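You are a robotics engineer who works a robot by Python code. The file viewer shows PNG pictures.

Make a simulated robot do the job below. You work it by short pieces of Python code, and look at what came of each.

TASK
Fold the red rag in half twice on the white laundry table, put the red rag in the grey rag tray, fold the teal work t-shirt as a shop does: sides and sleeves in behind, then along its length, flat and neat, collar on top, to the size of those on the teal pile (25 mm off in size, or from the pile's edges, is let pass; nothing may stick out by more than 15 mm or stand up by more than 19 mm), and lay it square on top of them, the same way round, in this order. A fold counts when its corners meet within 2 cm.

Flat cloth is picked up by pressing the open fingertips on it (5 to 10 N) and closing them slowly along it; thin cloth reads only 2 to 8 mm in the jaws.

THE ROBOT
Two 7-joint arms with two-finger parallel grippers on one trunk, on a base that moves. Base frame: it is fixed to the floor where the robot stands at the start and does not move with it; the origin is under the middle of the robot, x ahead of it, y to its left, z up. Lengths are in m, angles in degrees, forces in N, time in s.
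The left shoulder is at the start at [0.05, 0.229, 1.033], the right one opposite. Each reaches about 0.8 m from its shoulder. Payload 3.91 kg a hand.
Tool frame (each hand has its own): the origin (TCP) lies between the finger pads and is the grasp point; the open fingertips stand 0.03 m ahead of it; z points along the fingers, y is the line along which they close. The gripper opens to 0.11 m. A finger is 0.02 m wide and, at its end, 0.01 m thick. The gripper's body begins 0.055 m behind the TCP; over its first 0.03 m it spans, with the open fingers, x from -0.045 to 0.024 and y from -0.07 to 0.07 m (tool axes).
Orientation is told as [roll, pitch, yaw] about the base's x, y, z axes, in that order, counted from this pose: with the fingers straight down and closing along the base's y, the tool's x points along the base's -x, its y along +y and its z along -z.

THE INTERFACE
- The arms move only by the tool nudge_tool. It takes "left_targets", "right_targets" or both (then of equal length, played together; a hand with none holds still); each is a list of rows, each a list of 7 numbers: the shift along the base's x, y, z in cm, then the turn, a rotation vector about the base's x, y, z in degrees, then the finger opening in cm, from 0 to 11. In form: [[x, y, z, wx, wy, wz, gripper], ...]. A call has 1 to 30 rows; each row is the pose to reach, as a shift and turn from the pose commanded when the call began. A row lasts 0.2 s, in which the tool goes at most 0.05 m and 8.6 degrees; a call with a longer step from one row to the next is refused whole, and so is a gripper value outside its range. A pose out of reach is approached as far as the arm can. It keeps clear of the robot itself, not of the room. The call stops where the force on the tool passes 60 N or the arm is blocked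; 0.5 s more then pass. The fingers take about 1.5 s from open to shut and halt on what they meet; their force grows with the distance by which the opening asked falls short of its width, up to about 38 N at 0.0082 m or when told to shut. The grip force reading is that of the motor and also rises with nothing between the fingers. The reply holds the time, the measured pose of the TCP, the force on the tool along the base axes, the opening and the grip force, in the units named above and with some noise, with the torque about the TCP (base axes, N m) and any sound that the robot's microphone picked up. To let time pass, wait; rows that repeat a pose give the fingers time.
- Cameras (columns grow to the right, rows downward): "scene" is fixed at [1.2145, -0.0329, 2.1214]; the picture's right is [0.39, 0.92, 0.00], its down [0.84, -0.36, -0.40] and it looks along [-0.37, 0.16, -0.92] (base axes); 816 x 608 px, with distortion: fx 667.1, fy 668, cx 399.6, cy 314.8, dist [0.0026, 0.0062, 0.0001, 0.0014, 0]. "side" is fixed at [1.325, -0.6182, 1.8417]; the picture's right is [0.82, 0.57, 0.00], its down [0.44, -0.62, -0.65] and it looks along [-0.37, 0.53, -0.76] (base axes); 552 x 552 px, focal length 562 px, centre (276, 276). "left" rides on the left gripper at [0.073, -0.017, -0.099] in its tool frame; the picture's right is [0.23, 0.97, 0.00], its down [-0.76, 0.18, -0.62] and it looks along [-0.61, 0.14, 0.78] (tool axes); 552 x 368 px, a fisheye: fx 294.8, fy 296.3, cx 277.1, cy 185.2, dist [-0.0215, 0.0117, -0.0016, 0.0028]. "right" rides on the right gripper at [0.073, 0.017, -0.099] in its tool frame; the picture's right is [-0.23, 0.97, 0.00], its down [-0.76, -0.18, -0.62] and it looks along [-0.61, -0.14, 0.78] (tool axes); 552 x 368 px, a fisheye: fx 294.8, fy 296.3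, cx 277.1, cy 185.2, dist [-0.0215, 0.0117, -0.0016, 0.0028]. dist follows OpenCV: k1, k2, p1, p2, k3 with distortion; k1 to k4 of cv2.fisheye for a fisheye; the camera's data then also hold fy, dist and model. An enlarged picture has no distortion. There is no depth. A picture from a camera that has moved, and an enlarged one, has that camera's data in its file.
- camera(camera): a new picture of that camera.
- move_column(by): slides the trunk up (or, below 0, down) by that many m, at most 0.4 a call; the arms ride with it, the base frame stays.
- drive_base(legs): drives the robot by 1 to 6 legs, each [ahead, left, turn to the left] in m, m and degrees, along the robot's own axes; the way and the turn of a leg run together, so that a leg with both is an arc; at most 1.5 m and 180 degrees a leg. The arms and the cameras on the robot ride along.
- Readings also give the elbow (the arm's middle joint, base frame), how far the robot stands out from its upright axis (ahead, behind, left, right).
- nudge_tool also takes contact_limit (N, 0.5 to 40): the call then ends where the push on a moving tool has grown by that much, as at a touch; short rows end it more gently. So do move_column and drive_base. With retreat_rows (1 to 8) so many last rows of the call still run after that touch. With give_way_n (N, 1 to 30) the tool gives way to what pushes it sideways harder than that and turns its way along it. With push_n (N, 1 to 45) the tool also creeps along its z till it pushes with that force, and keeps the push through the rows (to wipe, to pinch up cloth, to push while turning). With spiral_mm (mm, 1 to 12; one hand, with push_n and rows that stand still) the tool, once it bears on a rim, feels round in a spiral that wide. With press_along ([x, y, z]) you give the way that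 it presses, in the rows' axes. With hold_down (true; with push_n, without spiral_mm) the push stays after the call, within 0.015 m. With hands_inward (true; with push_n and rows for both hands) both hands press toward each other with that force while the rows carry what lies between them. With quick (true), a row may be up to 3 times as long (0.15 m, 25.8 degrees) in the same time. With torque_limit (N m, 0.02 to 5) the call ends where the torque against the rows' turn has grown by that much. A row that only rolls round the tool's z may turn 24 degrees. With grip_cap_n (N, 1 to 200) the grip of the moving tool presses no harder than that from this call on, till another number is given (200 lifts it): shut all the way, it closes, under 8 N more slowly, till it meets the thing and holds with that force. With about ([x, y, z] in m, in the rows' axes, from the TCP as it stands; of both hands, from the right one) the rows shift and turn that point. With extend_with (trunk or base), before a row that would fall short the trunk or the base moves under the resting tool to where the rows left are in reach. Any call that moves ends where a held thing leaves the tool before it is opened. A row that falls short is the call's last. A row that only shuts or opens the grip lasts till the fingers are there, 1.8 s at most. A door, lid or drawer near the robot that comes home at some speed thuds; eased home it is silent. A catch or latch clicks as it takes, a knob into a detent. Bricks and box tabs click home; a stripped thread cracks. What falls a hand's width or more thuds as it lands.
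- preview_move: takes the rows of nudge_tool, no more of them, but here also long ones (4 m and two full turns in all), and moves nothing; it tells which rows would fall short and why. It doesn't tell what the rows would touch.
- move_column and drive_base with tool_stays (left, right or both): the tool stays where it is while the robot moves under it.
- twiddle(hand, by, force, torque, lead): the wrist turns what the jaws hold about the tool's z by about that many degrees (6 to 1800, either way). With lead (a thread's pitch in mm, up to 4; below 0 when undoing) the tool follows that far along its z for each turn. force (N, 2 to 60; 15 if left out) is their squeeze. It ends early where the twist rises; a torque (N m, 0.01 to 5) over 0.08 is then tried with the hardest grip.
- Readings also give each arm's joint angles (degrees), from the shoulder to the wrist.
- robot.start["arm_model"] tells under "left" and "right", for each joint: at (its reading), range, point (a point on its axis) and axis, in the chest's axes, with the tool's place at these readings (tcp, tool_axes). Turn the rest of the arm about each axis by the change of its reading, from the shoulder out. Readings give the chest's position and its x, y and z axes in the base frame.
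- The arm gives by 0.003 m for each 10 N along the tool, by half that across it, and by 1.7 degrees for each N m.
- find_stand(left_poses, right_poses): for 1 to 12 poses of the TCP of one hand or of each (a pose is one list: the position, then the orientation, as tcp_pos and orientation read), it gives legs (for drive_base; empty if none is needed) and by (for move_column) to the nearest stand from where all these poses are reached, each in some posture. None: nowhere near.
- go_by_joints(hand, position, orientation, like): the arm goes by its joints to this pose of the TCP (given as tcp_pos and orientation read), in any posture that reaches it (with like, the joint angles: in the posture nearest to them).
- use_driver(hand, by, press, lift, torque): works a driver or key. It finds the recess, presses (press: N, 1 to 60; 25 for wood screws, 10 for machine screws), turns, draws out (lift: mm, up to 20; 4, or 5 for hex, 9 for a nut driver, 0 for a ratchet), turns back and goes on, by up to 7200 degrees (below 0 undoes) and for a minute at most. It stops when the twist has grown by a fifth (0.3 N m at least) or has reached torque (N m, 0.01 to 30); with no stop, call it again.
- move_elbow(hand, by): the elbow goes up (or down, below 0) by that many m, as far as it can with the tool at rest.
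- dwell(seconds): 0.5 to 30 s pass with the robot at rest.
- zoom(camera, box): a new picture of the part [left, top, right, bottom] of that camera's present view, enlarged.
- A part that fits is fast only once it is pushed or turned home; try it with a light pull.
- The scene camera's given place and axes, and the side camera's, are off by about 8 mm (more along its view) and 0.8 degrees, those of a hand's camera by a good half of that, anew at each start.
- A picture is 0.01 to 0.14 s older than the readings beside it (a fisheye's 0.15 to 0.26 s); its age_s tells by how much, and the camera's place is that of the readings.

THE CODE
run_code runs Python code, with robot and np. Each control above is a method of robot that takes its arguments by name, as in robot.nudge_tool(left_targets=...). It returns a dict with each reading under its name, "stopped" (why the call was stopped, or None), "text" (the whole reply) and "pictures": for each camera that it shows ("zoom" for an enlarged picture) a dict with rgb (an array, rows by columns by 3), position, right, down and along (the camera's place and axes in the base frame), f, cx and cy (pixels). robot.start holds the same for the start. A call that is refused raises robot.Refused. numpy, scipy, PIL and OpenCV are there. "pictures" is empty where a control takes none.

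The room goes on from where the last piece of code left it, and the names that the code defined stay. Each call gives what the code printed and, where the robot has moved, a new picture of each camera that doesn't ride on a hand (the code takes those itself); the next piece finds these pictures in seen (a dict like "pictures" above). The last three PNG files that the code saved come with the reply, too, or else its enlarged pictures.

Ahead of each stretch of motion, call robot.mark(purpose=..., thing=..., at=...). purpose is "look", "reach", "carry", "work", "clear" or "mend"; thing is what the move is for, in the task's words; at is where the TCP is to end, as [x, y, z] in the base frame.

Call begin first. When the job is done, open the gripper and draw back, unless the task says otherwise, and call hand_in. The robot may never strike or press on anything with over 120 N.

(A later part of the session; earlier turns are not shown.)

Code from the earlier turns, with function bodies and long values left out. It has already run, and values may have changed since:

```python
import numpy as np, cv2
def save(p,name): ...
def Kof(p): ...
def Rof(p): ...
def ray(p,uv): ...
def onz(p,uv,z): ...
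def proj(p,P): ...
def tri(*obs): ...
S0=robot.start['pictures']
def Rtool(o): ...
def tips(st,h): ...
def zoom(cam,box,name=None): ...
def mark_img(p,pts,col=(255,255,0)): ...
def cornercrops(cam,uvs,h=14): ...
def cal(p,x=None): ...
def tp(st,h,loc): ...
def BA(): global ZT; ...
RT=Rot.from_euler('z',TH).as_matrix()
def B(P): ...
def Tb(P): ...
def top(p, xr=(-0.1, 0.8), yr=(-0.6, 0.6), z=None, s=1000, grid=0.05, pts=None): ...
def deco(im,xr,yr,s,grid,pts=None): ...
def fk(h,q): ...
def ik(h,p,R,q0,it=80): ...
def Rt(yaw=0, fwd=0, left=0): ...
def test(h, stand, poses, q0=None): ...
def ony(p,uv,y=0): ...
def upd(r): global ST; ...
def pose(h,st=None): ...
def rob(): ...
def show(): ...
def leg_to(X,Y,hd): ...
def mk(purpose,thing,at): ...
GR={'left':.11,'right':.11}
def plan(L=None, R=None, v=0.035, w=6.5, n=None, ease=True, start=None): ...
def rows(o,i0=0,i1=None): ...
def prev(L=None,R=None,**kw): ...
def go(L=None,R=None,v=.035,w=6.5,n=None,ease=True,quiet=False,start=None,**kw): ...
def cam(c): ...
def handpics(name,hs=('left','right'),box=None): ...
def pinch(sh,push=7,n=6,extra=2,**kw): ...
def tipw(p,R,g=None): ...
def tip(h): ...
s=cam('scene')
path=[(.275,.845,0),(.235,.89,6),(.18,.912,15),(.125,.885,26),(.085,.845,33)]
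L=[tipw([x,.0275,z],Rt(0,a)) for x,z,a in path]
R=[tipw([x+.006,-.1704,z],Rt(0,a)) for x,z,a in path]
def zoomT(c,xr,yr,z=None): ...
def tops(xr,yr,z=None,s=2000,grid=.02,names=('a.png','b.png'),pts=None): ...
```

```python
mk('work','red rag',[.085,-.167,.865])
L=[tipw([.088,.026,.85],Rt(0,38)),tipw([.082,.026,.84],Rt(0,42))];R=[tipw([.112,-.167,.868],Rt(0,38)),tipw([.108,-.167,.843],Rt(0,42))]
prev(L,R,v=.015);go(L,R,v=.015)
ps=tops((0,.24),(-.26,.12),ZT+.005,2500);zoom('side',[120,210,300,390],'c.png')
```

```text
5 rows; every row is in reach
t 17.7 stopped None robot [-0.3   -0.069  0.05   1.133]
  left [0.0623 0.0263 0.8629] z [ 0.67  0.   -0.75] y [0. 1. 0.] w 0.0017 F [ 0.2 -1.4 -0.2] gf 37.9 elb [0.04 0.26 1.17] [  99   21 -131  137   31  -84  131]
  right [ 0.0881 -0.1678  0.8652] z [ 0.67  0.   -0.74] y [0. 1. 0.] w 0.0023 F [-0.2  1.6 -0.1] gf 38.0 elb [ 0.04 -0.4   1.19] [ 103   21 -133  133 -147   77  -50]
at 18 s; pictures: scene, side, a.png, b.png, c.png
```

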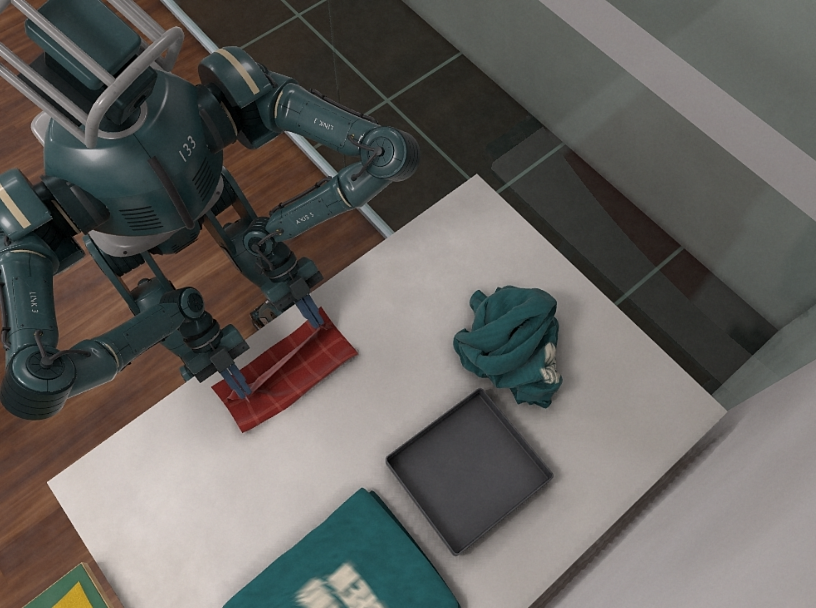

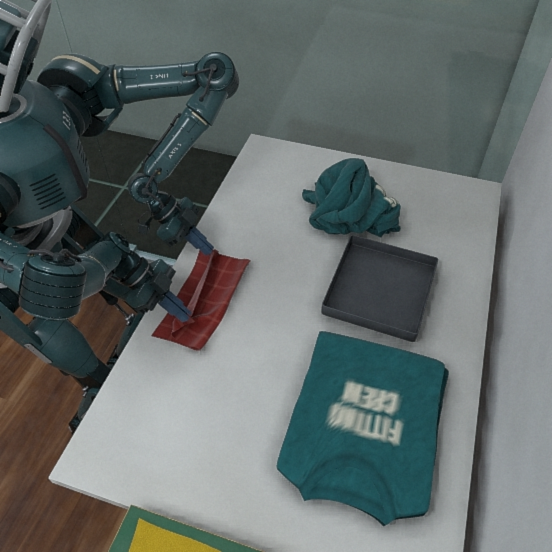

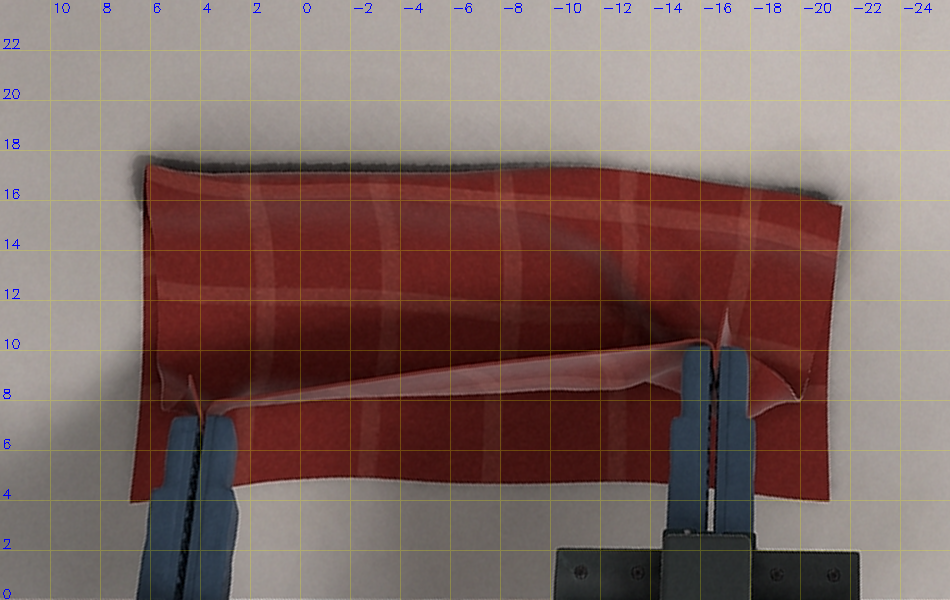

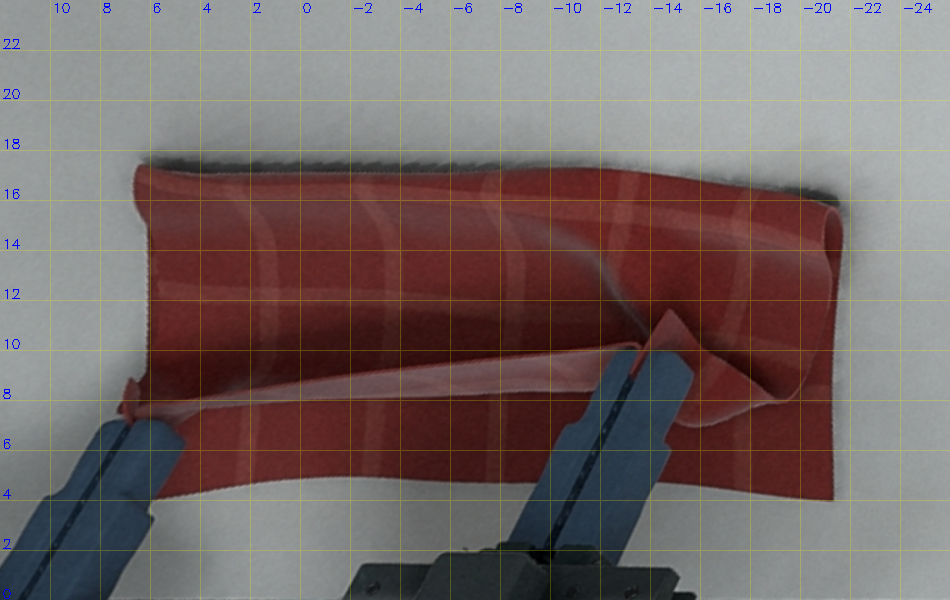

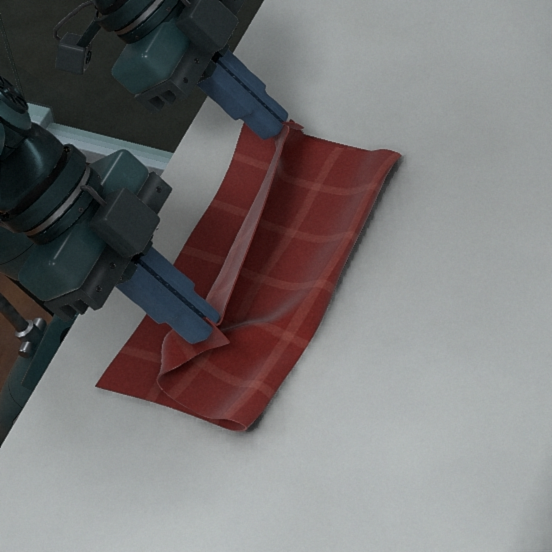

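```python
mk('mend','red rag',[.1,-.167,.875])
L=[tipw([.115,.025,.875],Rt(0,42)),tipw([.15,.024,.895],Rt(0,42))];R=[tipw([.15,-.166,.885],Rt(0,42)),tipw([.192,-.165,.915],Rt(0,42))]
go(L,R,v=.025)
ps=tops((0,.24),(-.26,.12),ZT+.005,2500,names=('a.png',None))
L=[tipw([.125,.025,.875],Rt(0,42)),tipw([.10,.025,.855],Rt(0,42))];R=[tipw([.16,-.166,.885],Rt(0,42)),tipw([.135,-.166,.86],Rt(0,42))]
go(L,R,v=.02)
ps=tops((0,.24),(-.26,.12),ZT+.005,2500,names=('b.png',None));zoom('side',[120,210,300,390],'c.png')
```

```text
t 19.5 stopped None robot [-0.3   -0.069  0.05   1.132]
  left [0.1307 0.0247 0.9169] z [ 0.67  0.   -0.74] y [-0.  1.  0.] w 0.0017 F [-0.1 -0.6 -0.1] gf 37.5 elb [0.02 0.28 1.21] [ 109   26 -126  129   43  -73  118]
  right [ 0.1723 -0.1646  0.9374] z [ 0.67 -0.   -0.74] y [ 0.  1. -0.] w 0.0023 F [-0.1  0.9 -0.2] gf 38.3 elb [ 0.01 -0.41  1.24] [ 115   24 -128  122 -131   64  -67]
t 21.6 stopped None robot [-0.3   -0.069  0.05   1.132]
  left [0.0791 0.0247 0.8769] z [ 0.67  0.   -0.74] y [-0.  1. -0.] w 0.0017 F [-0.1 -0.5 -0.1] gf 37.8 elb [0.04 0.26 1.18] [ 102   23 -129  135   34  -81  128]
  right [ 0.1146 -0.1666  0.8822] z [ 0.67 -0.   -0.74] y [0. 1. 0.] w 0.0023 F [-0.   0.5 -0.5] gf 37.9 elb [ 0.03 -0.4   1.2 ] [ 107   22 -131  130 -143   73  -54]
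at 22 s; pictures: scene, side, a.png, b.png, c.png
```

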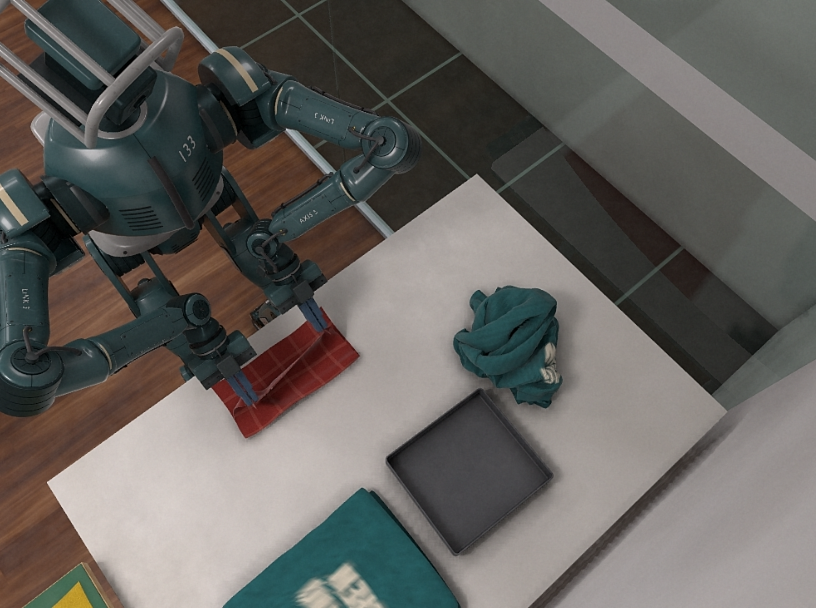

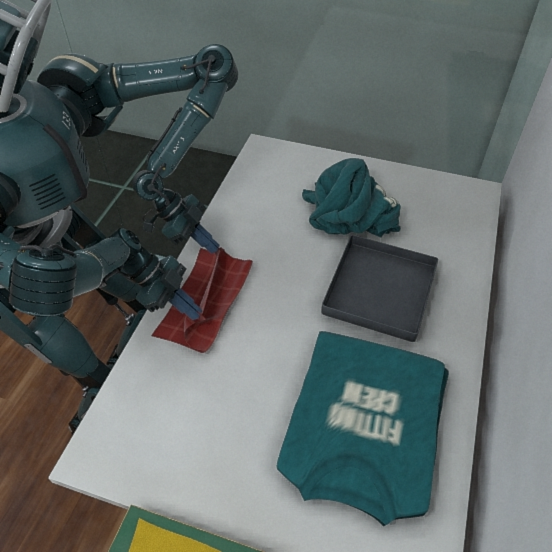

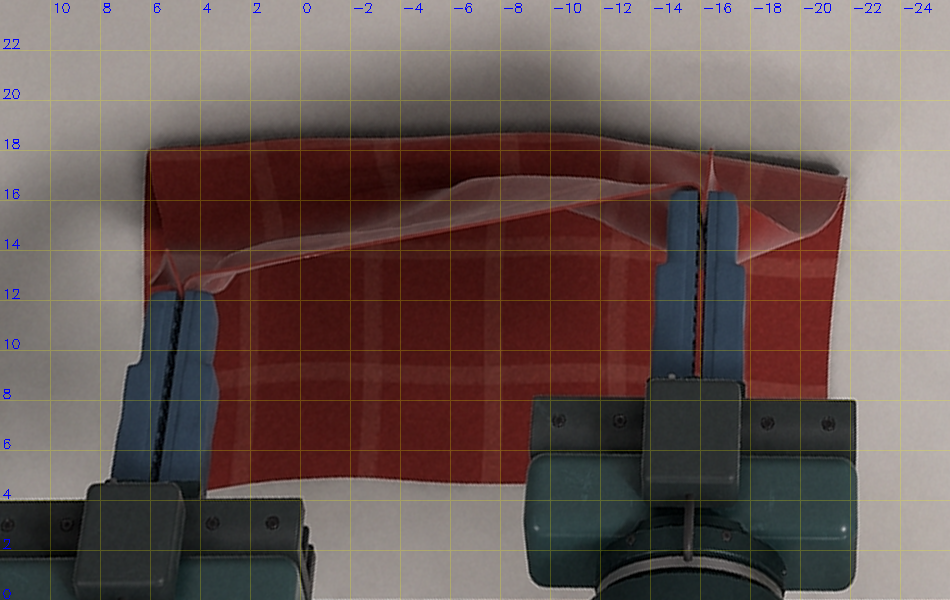

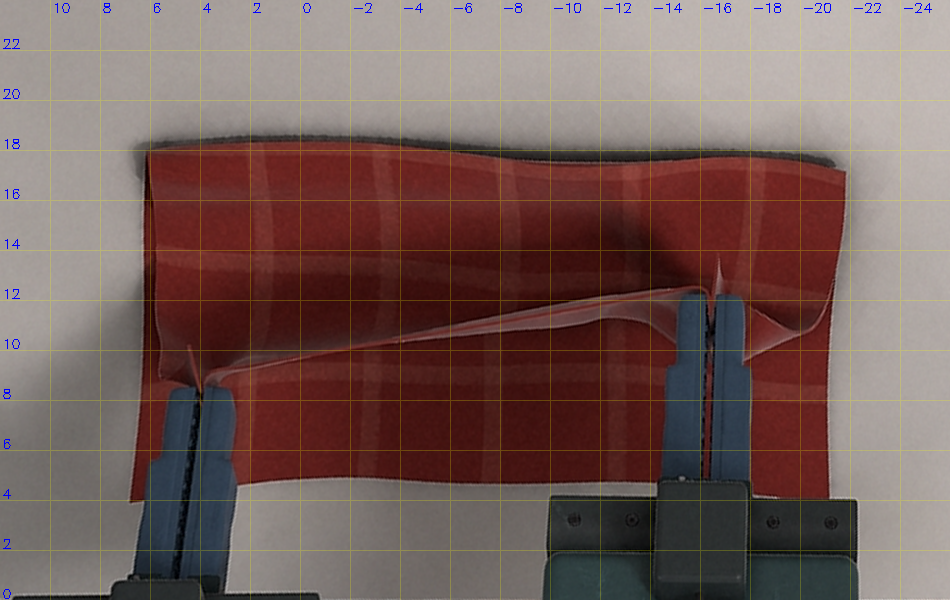

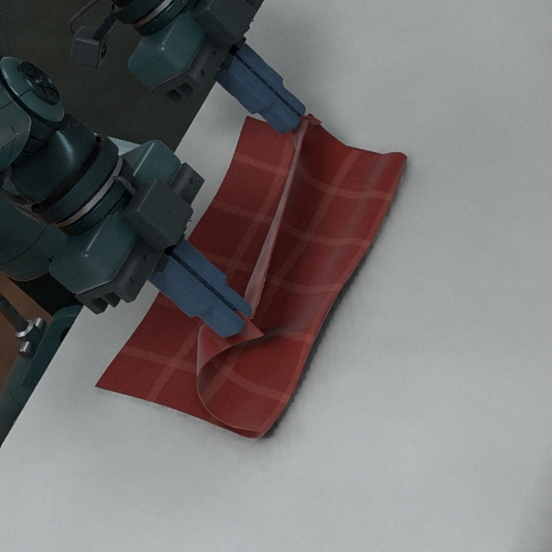

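```python
mk('work','red rag',[.08,-.07,.86])
go([tipw([.080,.026,.838],Rt(0,42))],[tipw([.116,-.167,.842],Rt(0,42))],v=.012,quiet=True)
mk('clear','red rag',[.06,-.07,.95])
L=[tipw([.078,.028,.838],Rt(0,42),.022),tipw([.055,.035,.875],Rt(0,36),.035),tipw([.07,.05,.95],Rt(0,15),.035)]
R=[tipw([.114,-.169,.842],Rt(0,42),.022),tipw([.085,-.18,.878],Rt(0,36),.035),tipw([.07,-.23,.95],Rt(0,15),.035)]
go(L,R,v=.03)
ps=tops((0,.24),(-.26,.12),ZT+.003,2500,names=('a.png',None));zoom('side',[120,210,300,390],'c.png');handpics('b.png')
```

```text
t 24.8 stopped None robot [-0.3   -0.069  0.05   1.133]
  left [0.0629 0.0502 0.9792] z [ 0.26  0.   -0.97] y [-0.  1.  0.] w 0.0347 F [-0.1 -0.2  0.1] gf 0.0 elb [-0.02  0.34  1.24] [ 117   39 -111  131   88  -74   91]
  right [ 0.0626 -0.2294  0.9792] z [ 0.26  0.   -0.97] y [-0.  1.  0.] w 0.035 F [-0.2  0.5 -0.4] gf 0.1 elb [-0.06 -0.5   1.27] [ 129   43 -125  134  -90   65  -95]
at 25 s; pictures: scene, side, a.png, c.png, b.png
```

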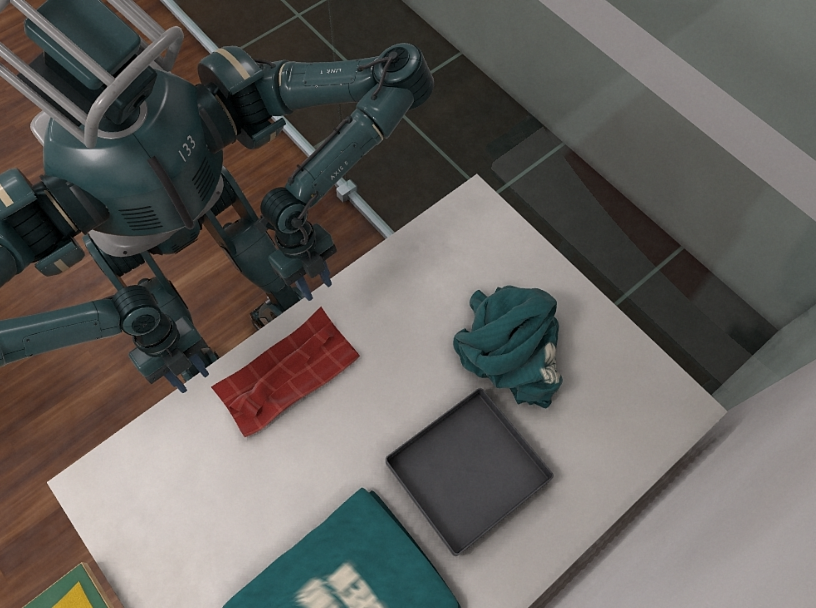

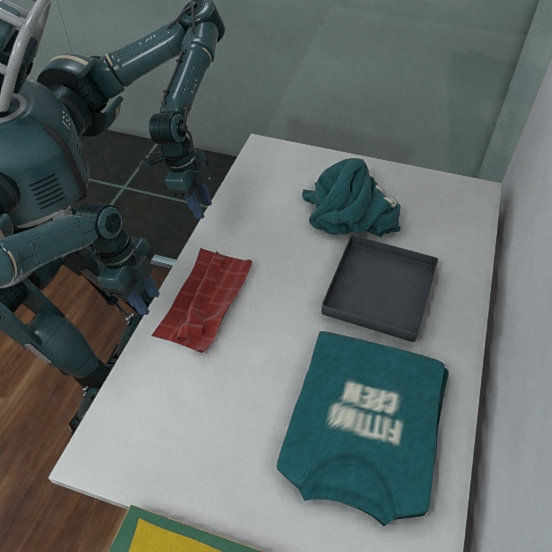

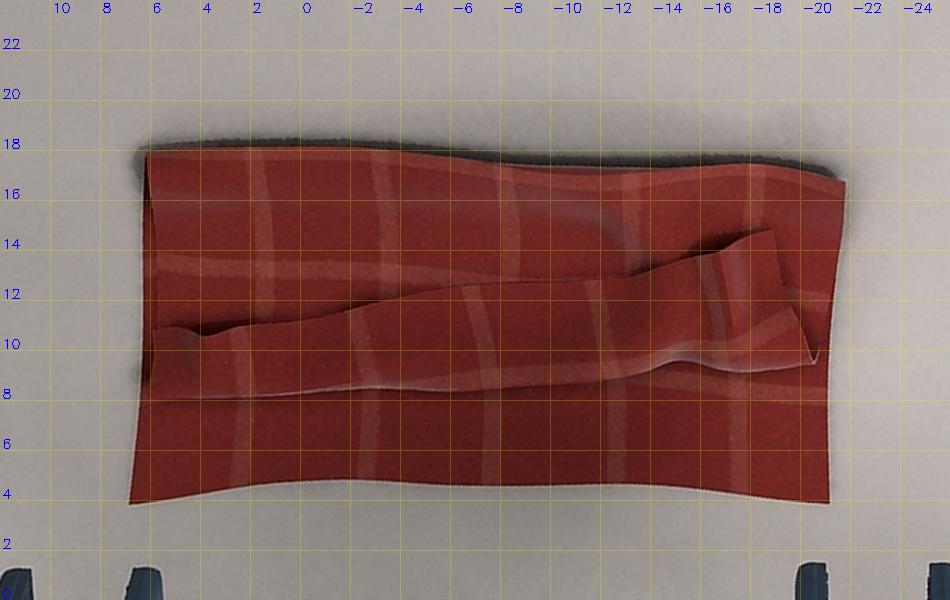

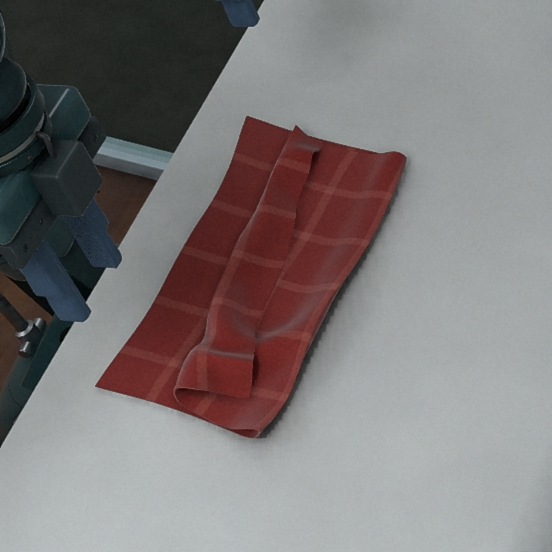

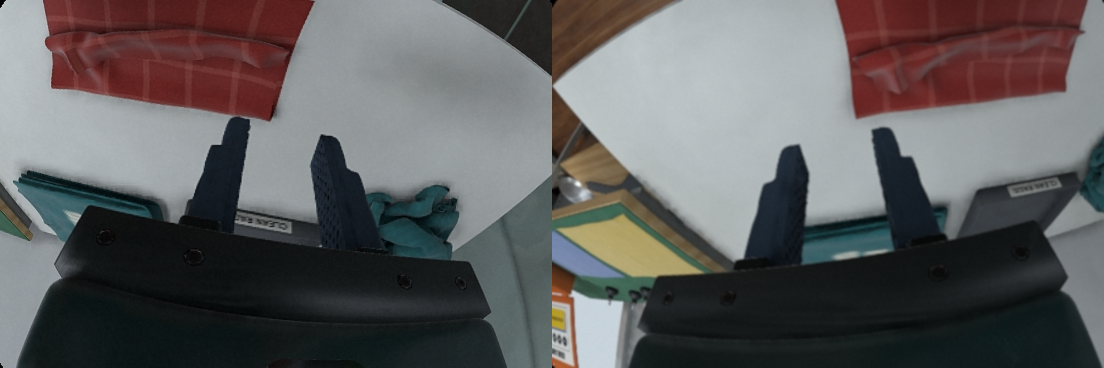

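```python
pa=zoom('scene',[205,330,341,445]);pb=zoom('side',[145,240,260,355]);pc=zoom('left',[30,0,330,140]);pd=zoom('right',[270,0,552,140])
save(np.hstack([pa['rgb'][:552],pb['rgb']]),'a.png');save(np.vstack([pc['rgb'],pd['rgb']]),'b.png');print(pa['rgb'].shape,pc['rgb'].shape,pd['rgb'].shape)
```

```text
(606, 816, 3) (552, 552, 3) (552, 552, 3)
at 25 s; pictures: a.png, b.png
```

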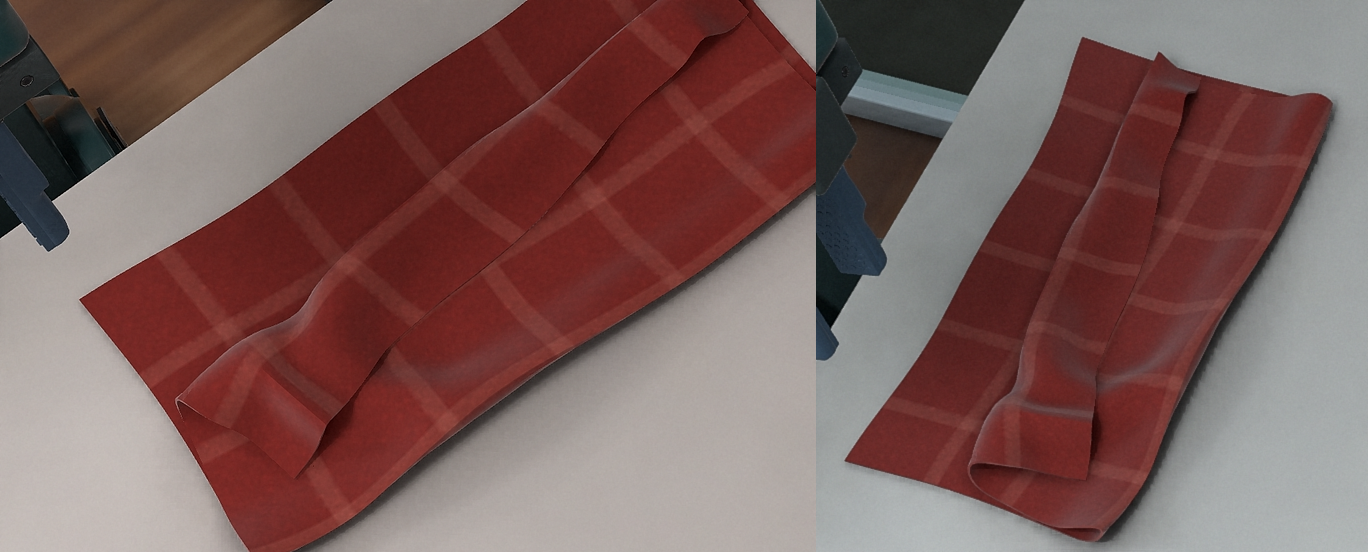

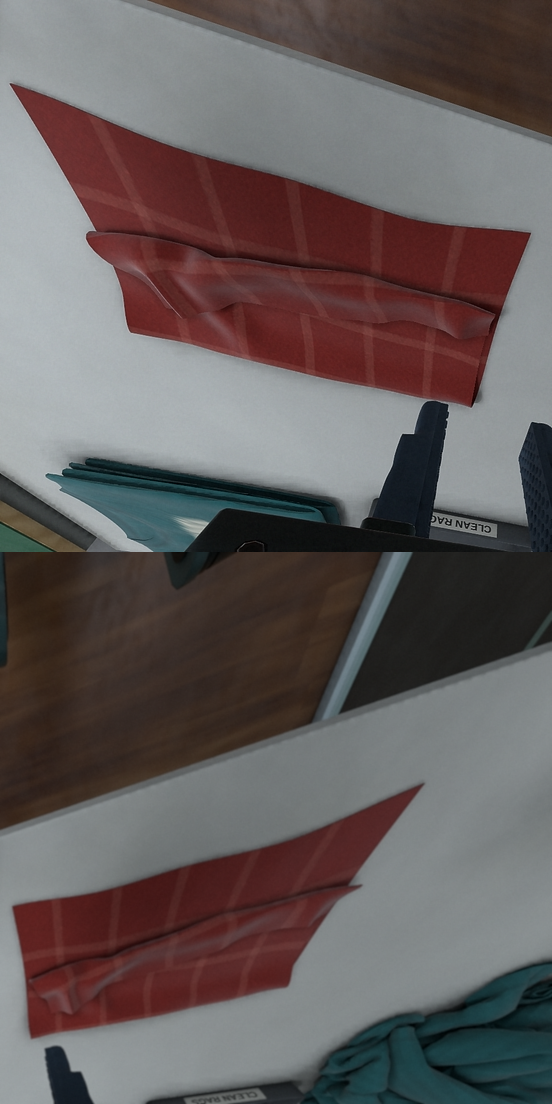

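```python
def T3(*o):
    X,e=tri(*[(cal(p),uv) for p,uv in o]);return Tb(X).round(4),e
o=816
for n,a,b in [('lipR corner',(297,476),(1087-o,479)),('lipR pleat',(327,424),(1093-o,418)),('edge line -12',(412,326),(1113-o,336)),('edge line -7',(505,249),(1136-o,274)),('edge line-2',(607,138),(1156-o,196)),('edge line 2',(688,58),(1180-o,123)),('fold apex R',(177,401),(970-o,467)),('base corner',(80,299),(845-o,461)),('flap x-2',(603,201),(1166-o,222)),('flap x2',(697,128),(1207-o,148))]:
    print(n,*T3((pa,a),(pb,b)))
print(T3((pa,(177,401)),(pb,(970-o,467)),(pc,(88,234))))
print(T3((pb,(1159-o,52)),(pc,(494,313)),(pd,(361,885-552))))
```

```text
lipR corner [ 0.1493 -0.1874  0.8017] [0.0001 0.0001]
lipR pleat [ 0.1465 -0.1677  0.822 ] [0.0002 0.0002]
edge line -12 [ 0.1363 -0.1212  0.8214] [0.0004 0.0004]
edge line -7 [ 0.1288 -0.0751  0.8086] [0.0004 0.0004]
edge line-2 [ 0.1131 -0.0156  0.7939] [0.0004 0.0004]
edge line 2 [0.1089 0.0284 0.8002] [0.0005 0.0005]
fold apex R [ 0.1012 -0.2054  0.8148] [0.0001 0.0001]
base corner [ 0.0383 -0.2112  0.799 ] [0.0001 0.0001]
flap x-2 [ 0.1299 -0.0331  0.7976] [0.0038 0.0038]
flap x2 [0.1333 0.0123 0.8055] [0.0025 0.0025]
(array([ 0.1008, -0.2075,  0.818 ]), array([0.0025, 0.0015, 0.0039]))
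(array([0.0841, 0.0569, 0.8176]), array([0.0039, 0.0034, 0.0054]))
at 25 s; pictures: none, as the robot has not moved
```

```python
mk('mend','red rag',[.03,-.06,.836])
L=[tipw([.125,.022,.87],Rt(),.04),tipw([.14,.018,.825],Rt()),tipw([.14,.018,.807],Rt())]
R=[tipw([.15,-.155,.875],Rt(),.04),tipw([.166,-.143,.835],Rt()),tipw([.166,-.143,.814],Rt())]
go(L,R,v=.03)
handpics('a.png')
L=[tipw([.125,.018,.805],Rt()),tipw([.10,.018,.805],Rt()),tipw([.075,.018,.805],Rt())]
R=[tipw([.14,-.143,.808],Rt()),tipw([.11,-.143,.806],Rt()),tipw([.08,-.143,.806],Rt())]
go(L,R,v=.012)
handpics('b.png');zoom('side',[130,230,270,370],'c.png')
```

```text
t 26.9 stopped None robot [-0.3   -0.069  0.05   1.132]
  left [0.1398 0.0185 0.8362] z [ 0.  0. -1.] y [0. 1. 0.] w 0.0406 F [-0.2 -0.3  0.2] gf 0.0 elb [0.04 0.27 1.15] [  96   24 -118   98   92  -65   72]
  right [ 0.1652 -0.1433  0.8433] z [ 0. -0. -1.] y [ 0.  1. -0.] w 0.0389 F [-0.1  0.2  0. ] gf 0.0 elb [ 0.05 -0.38  1.18] [ 101   17 -124   91  -78   60 -112]
t 29.2 stopped None robot [-0.3   -0.069  0.05   1.133]
  left [0.0748 0.0179 0.8355] z [ 0.01 -0.   -1.  ] y [ 0.  1. -0.] w 0.0403 F [0. 0. 0.] gf 0.0 elb [0.03 0.28 1.16] [  97   27 -119  113   86  -64   85]
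  right [ 0.0804 -0.143   0.8367] z [ 0. -0. -1.] y [-0.  1. -0.] w 0.0389 F [-0.1 -0.1 -0.1] gf 0.1 elb [ 0.04 -0.39  1.2 ] [ 105   19 -128  110  -86   55  -95]
at 29 s; pictures: scene, side, a.png, b.png, c.png
```

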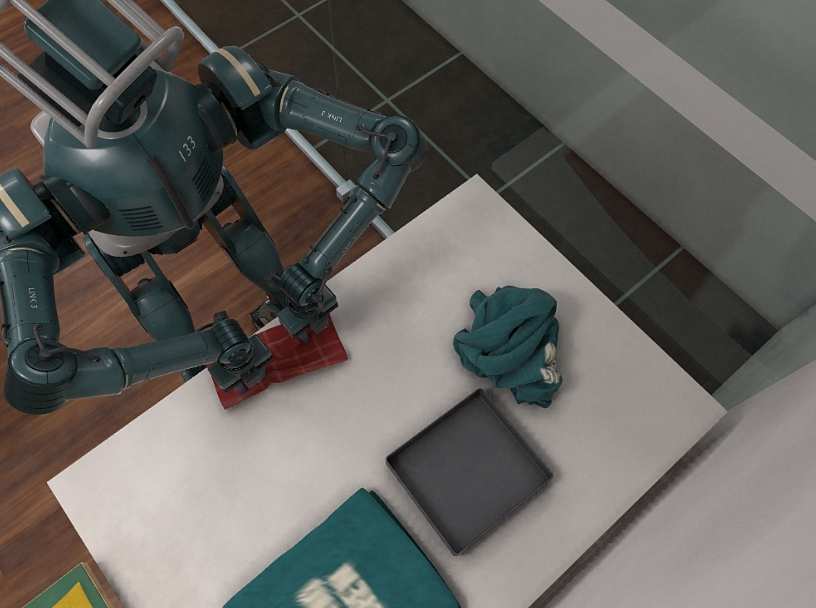

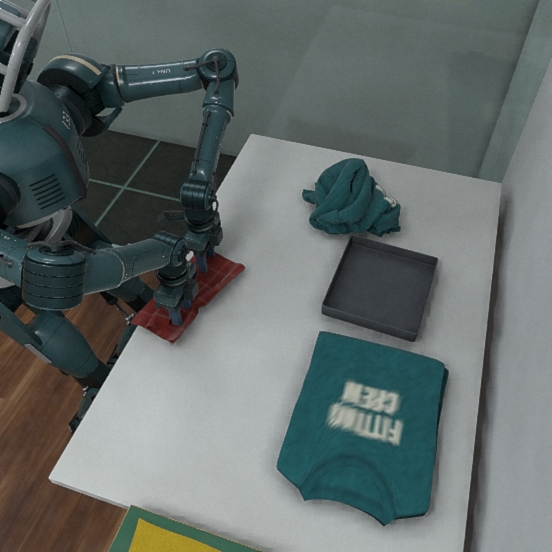

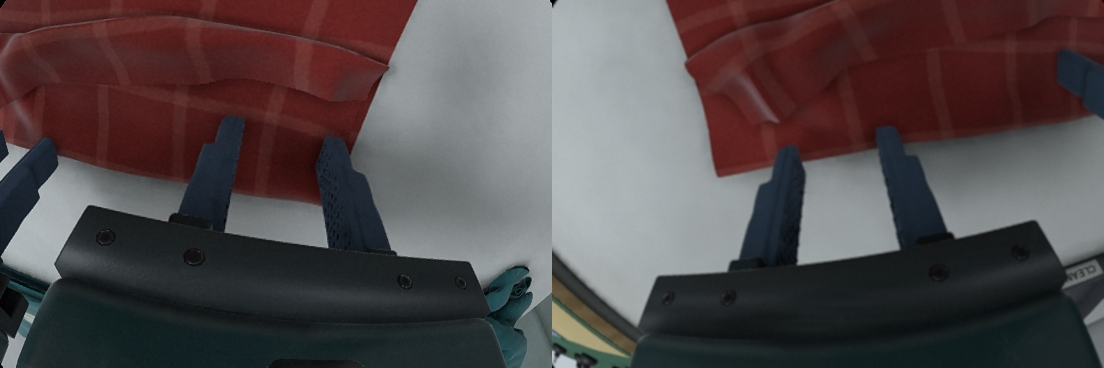

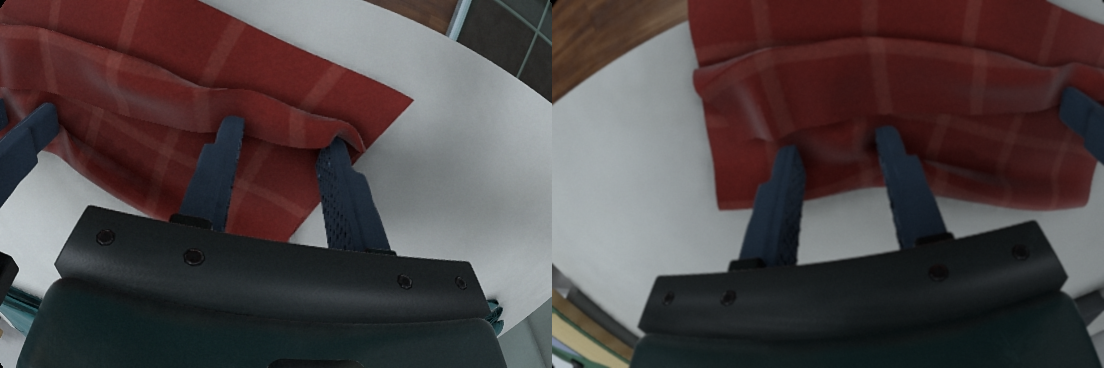

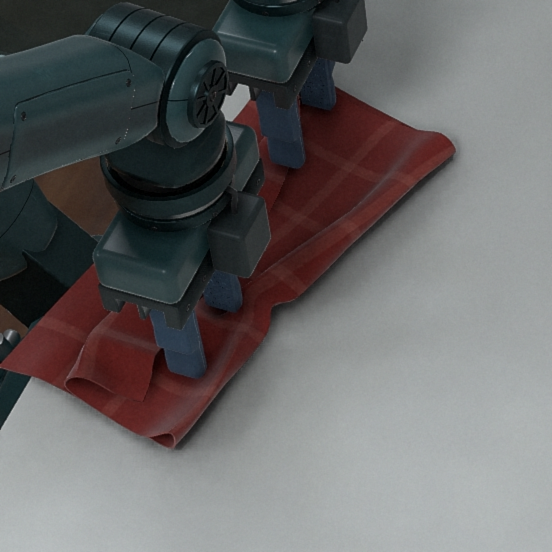

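```python
pl=zoom('left',[120,0,440,260]);pr=zoom('right',[110,0,430,260]);save(np.hstack([pl['rgb'],pr['rgb']]),'a.png')
xr,yr=(-.08,.22),(-.26,.12)
save(np.hstack([top(cam(h),xr,yr,ZT+.004,2000,.02) for h in ('left','right')]),'b.png')
ps=tops(xr,yr,ZT+.004,2000,names=('c.png',None))
```

```text
at 29 s; pictures: a.png, b.png, c.png
```

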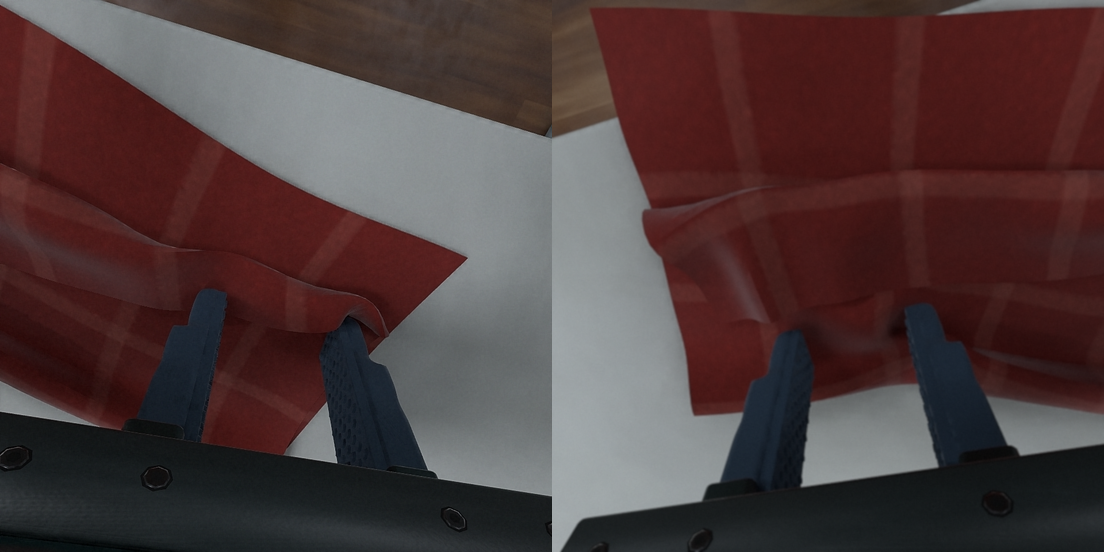

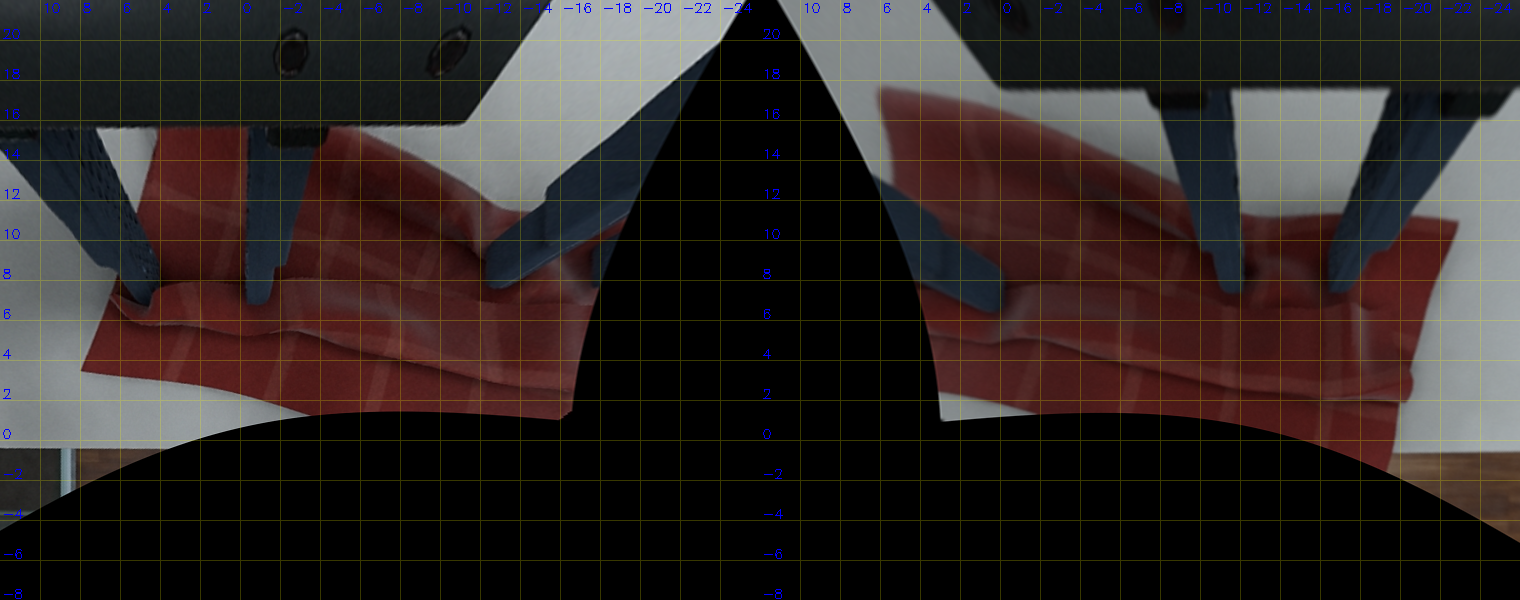

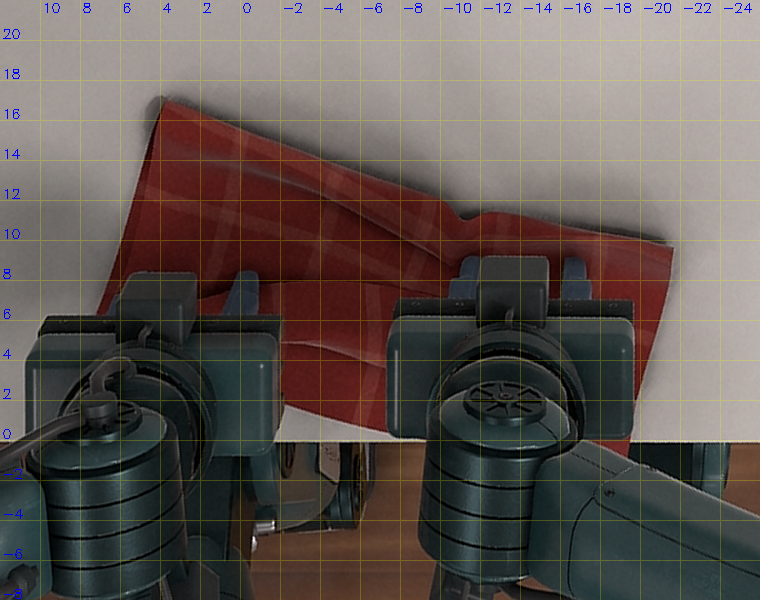

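```python
mk('mend','red rag',[.015,.03,.836])
go(None,[([.0804,-.143,.829],Rt(),None)],n=2,quiet=True)
go([tipw([.045,.024,.805],Rt()),tipw([.012,.031,.805],Rt())],None,v=.012)
pl=zoom('left',[60,0,440,300]);pr=zoom('right',[110,0,490,300]);save(np.hstack([pl['rgb'],pr['rgb']]),'a.png')
zoom('side',[120,220,270,370],'c.png')
```

```text
t 31.6 stopped None robot [-0.3   -0.069  0.05   1.134]
  left [0.0117 0.031  0.8347] z [ 0.  0. -1.] y [0. 1. 0.] w 0.0403 F [-0.2 -0.   0.1] gf 0.1 elb [0.02 0.3  1.16] [  98   30 -122  126   79  -64   97]
  right [ 0.0803 -0.1427  0.8315] z [ 0.  0. -1.] y [-0.  1.  0.] w 0.0389 F [-1.1 -0.9  7. ] gf 0.1 elb [ 0.04 -0.38  1.19] [ 104   19 -128  110  -87   54  -95]
at 32 s; pictures: scene, side, a.png, c.png
```

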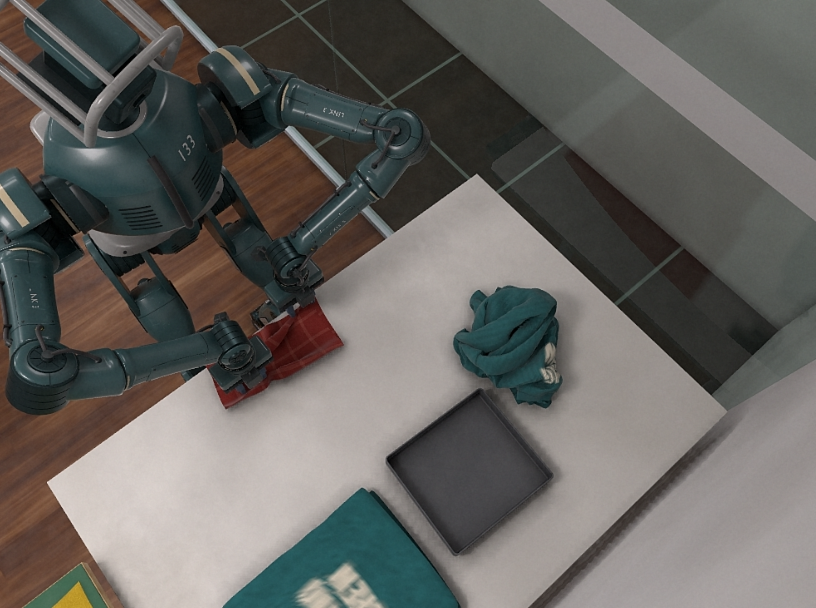

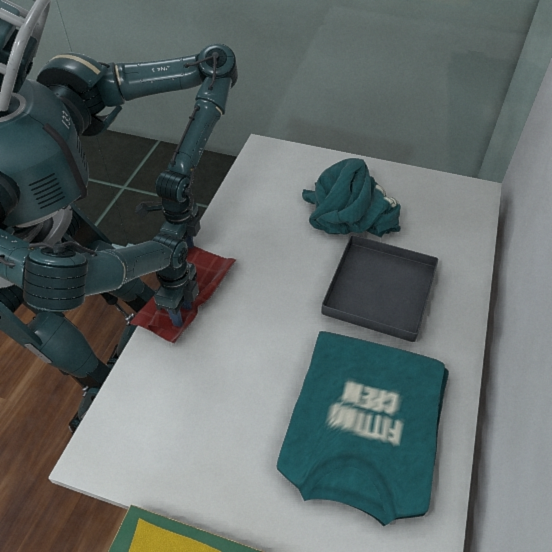

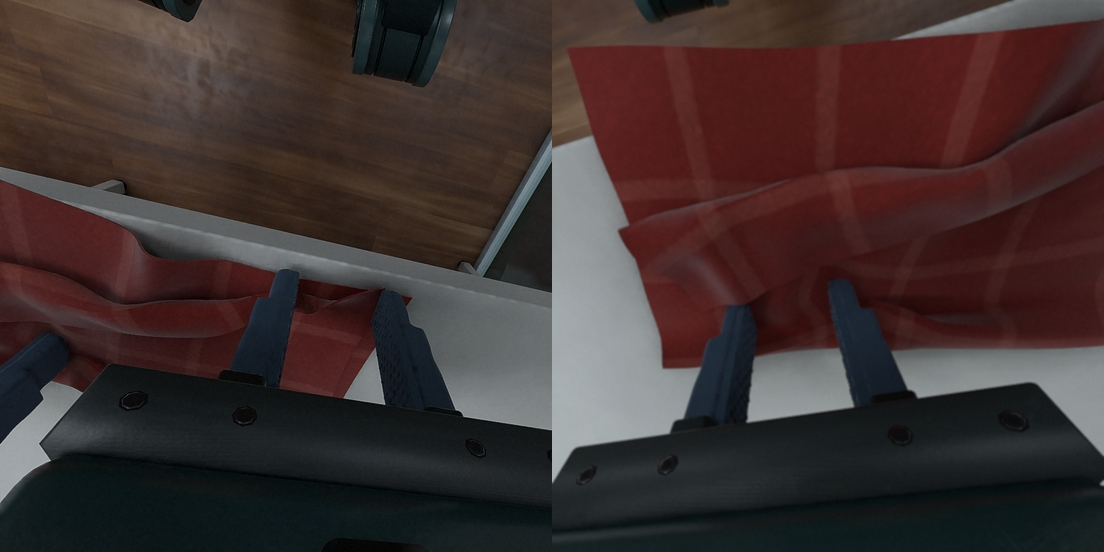

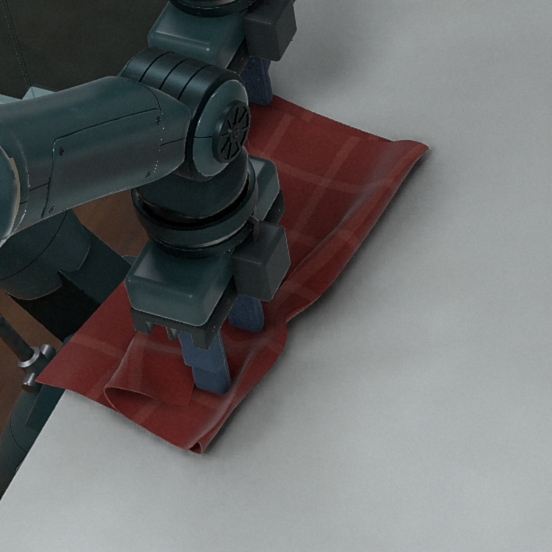

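```python
mk('mend','red rag',[.16,-.143,.831])
L=[tipw([.005,.035,.82],Rt(),.04),tipw([.02,.045,.87],Rt(),.075),tipw([.06,.06,.90],Rt(),.11)]
R=[([.095,-.143,.833],Rt(),None),([.13,-.143,.833],Rt(),None),([.16,-.143,.833],Rt(),None)]
go(L,R,v=.025)
xr,yr=(-.04,.24),(-.26,.12)
save(np.hstack([top(cam(h),xr,yr,ZT+.004,2000,.02) for h in ('left','right')]),'b.png')
pl=zoom('left',[20,0,400,300]);pr=zoom('right',[110,0,490,300]);save(np.hstack([pl['rgb'],pr['rgb']]),'a.png')
ps=tops(xr,yr,ZT+.004,2000,names=('c.png',None))
```

```text
t 33.7 stopped None robot [-0.3   -0.069  0.05   1.133]
  left [0.0605 0.06   0.9308] z [-0. -0. -1.] y [-0.01  1.    0.  ] w 0.1099 F [-0.1  0.   0.1] gf 0.0 elb [-0.01  0.34  1.21] [ 110   39 -114  123   97  -72   80]
  right [ 0.1591 -0.1431  0.8315] z [ 0.  0. -1.] y [-0.  1.  0.] w 0.0389 F [-1.   0.1  2.8] gf 0.0 elb [ 0.05 -0.38  1.17] [ 100   17 -124   92  -80   59 -112]
at 34 s; pictures: scene, side, b.png, a.png, c.png
```

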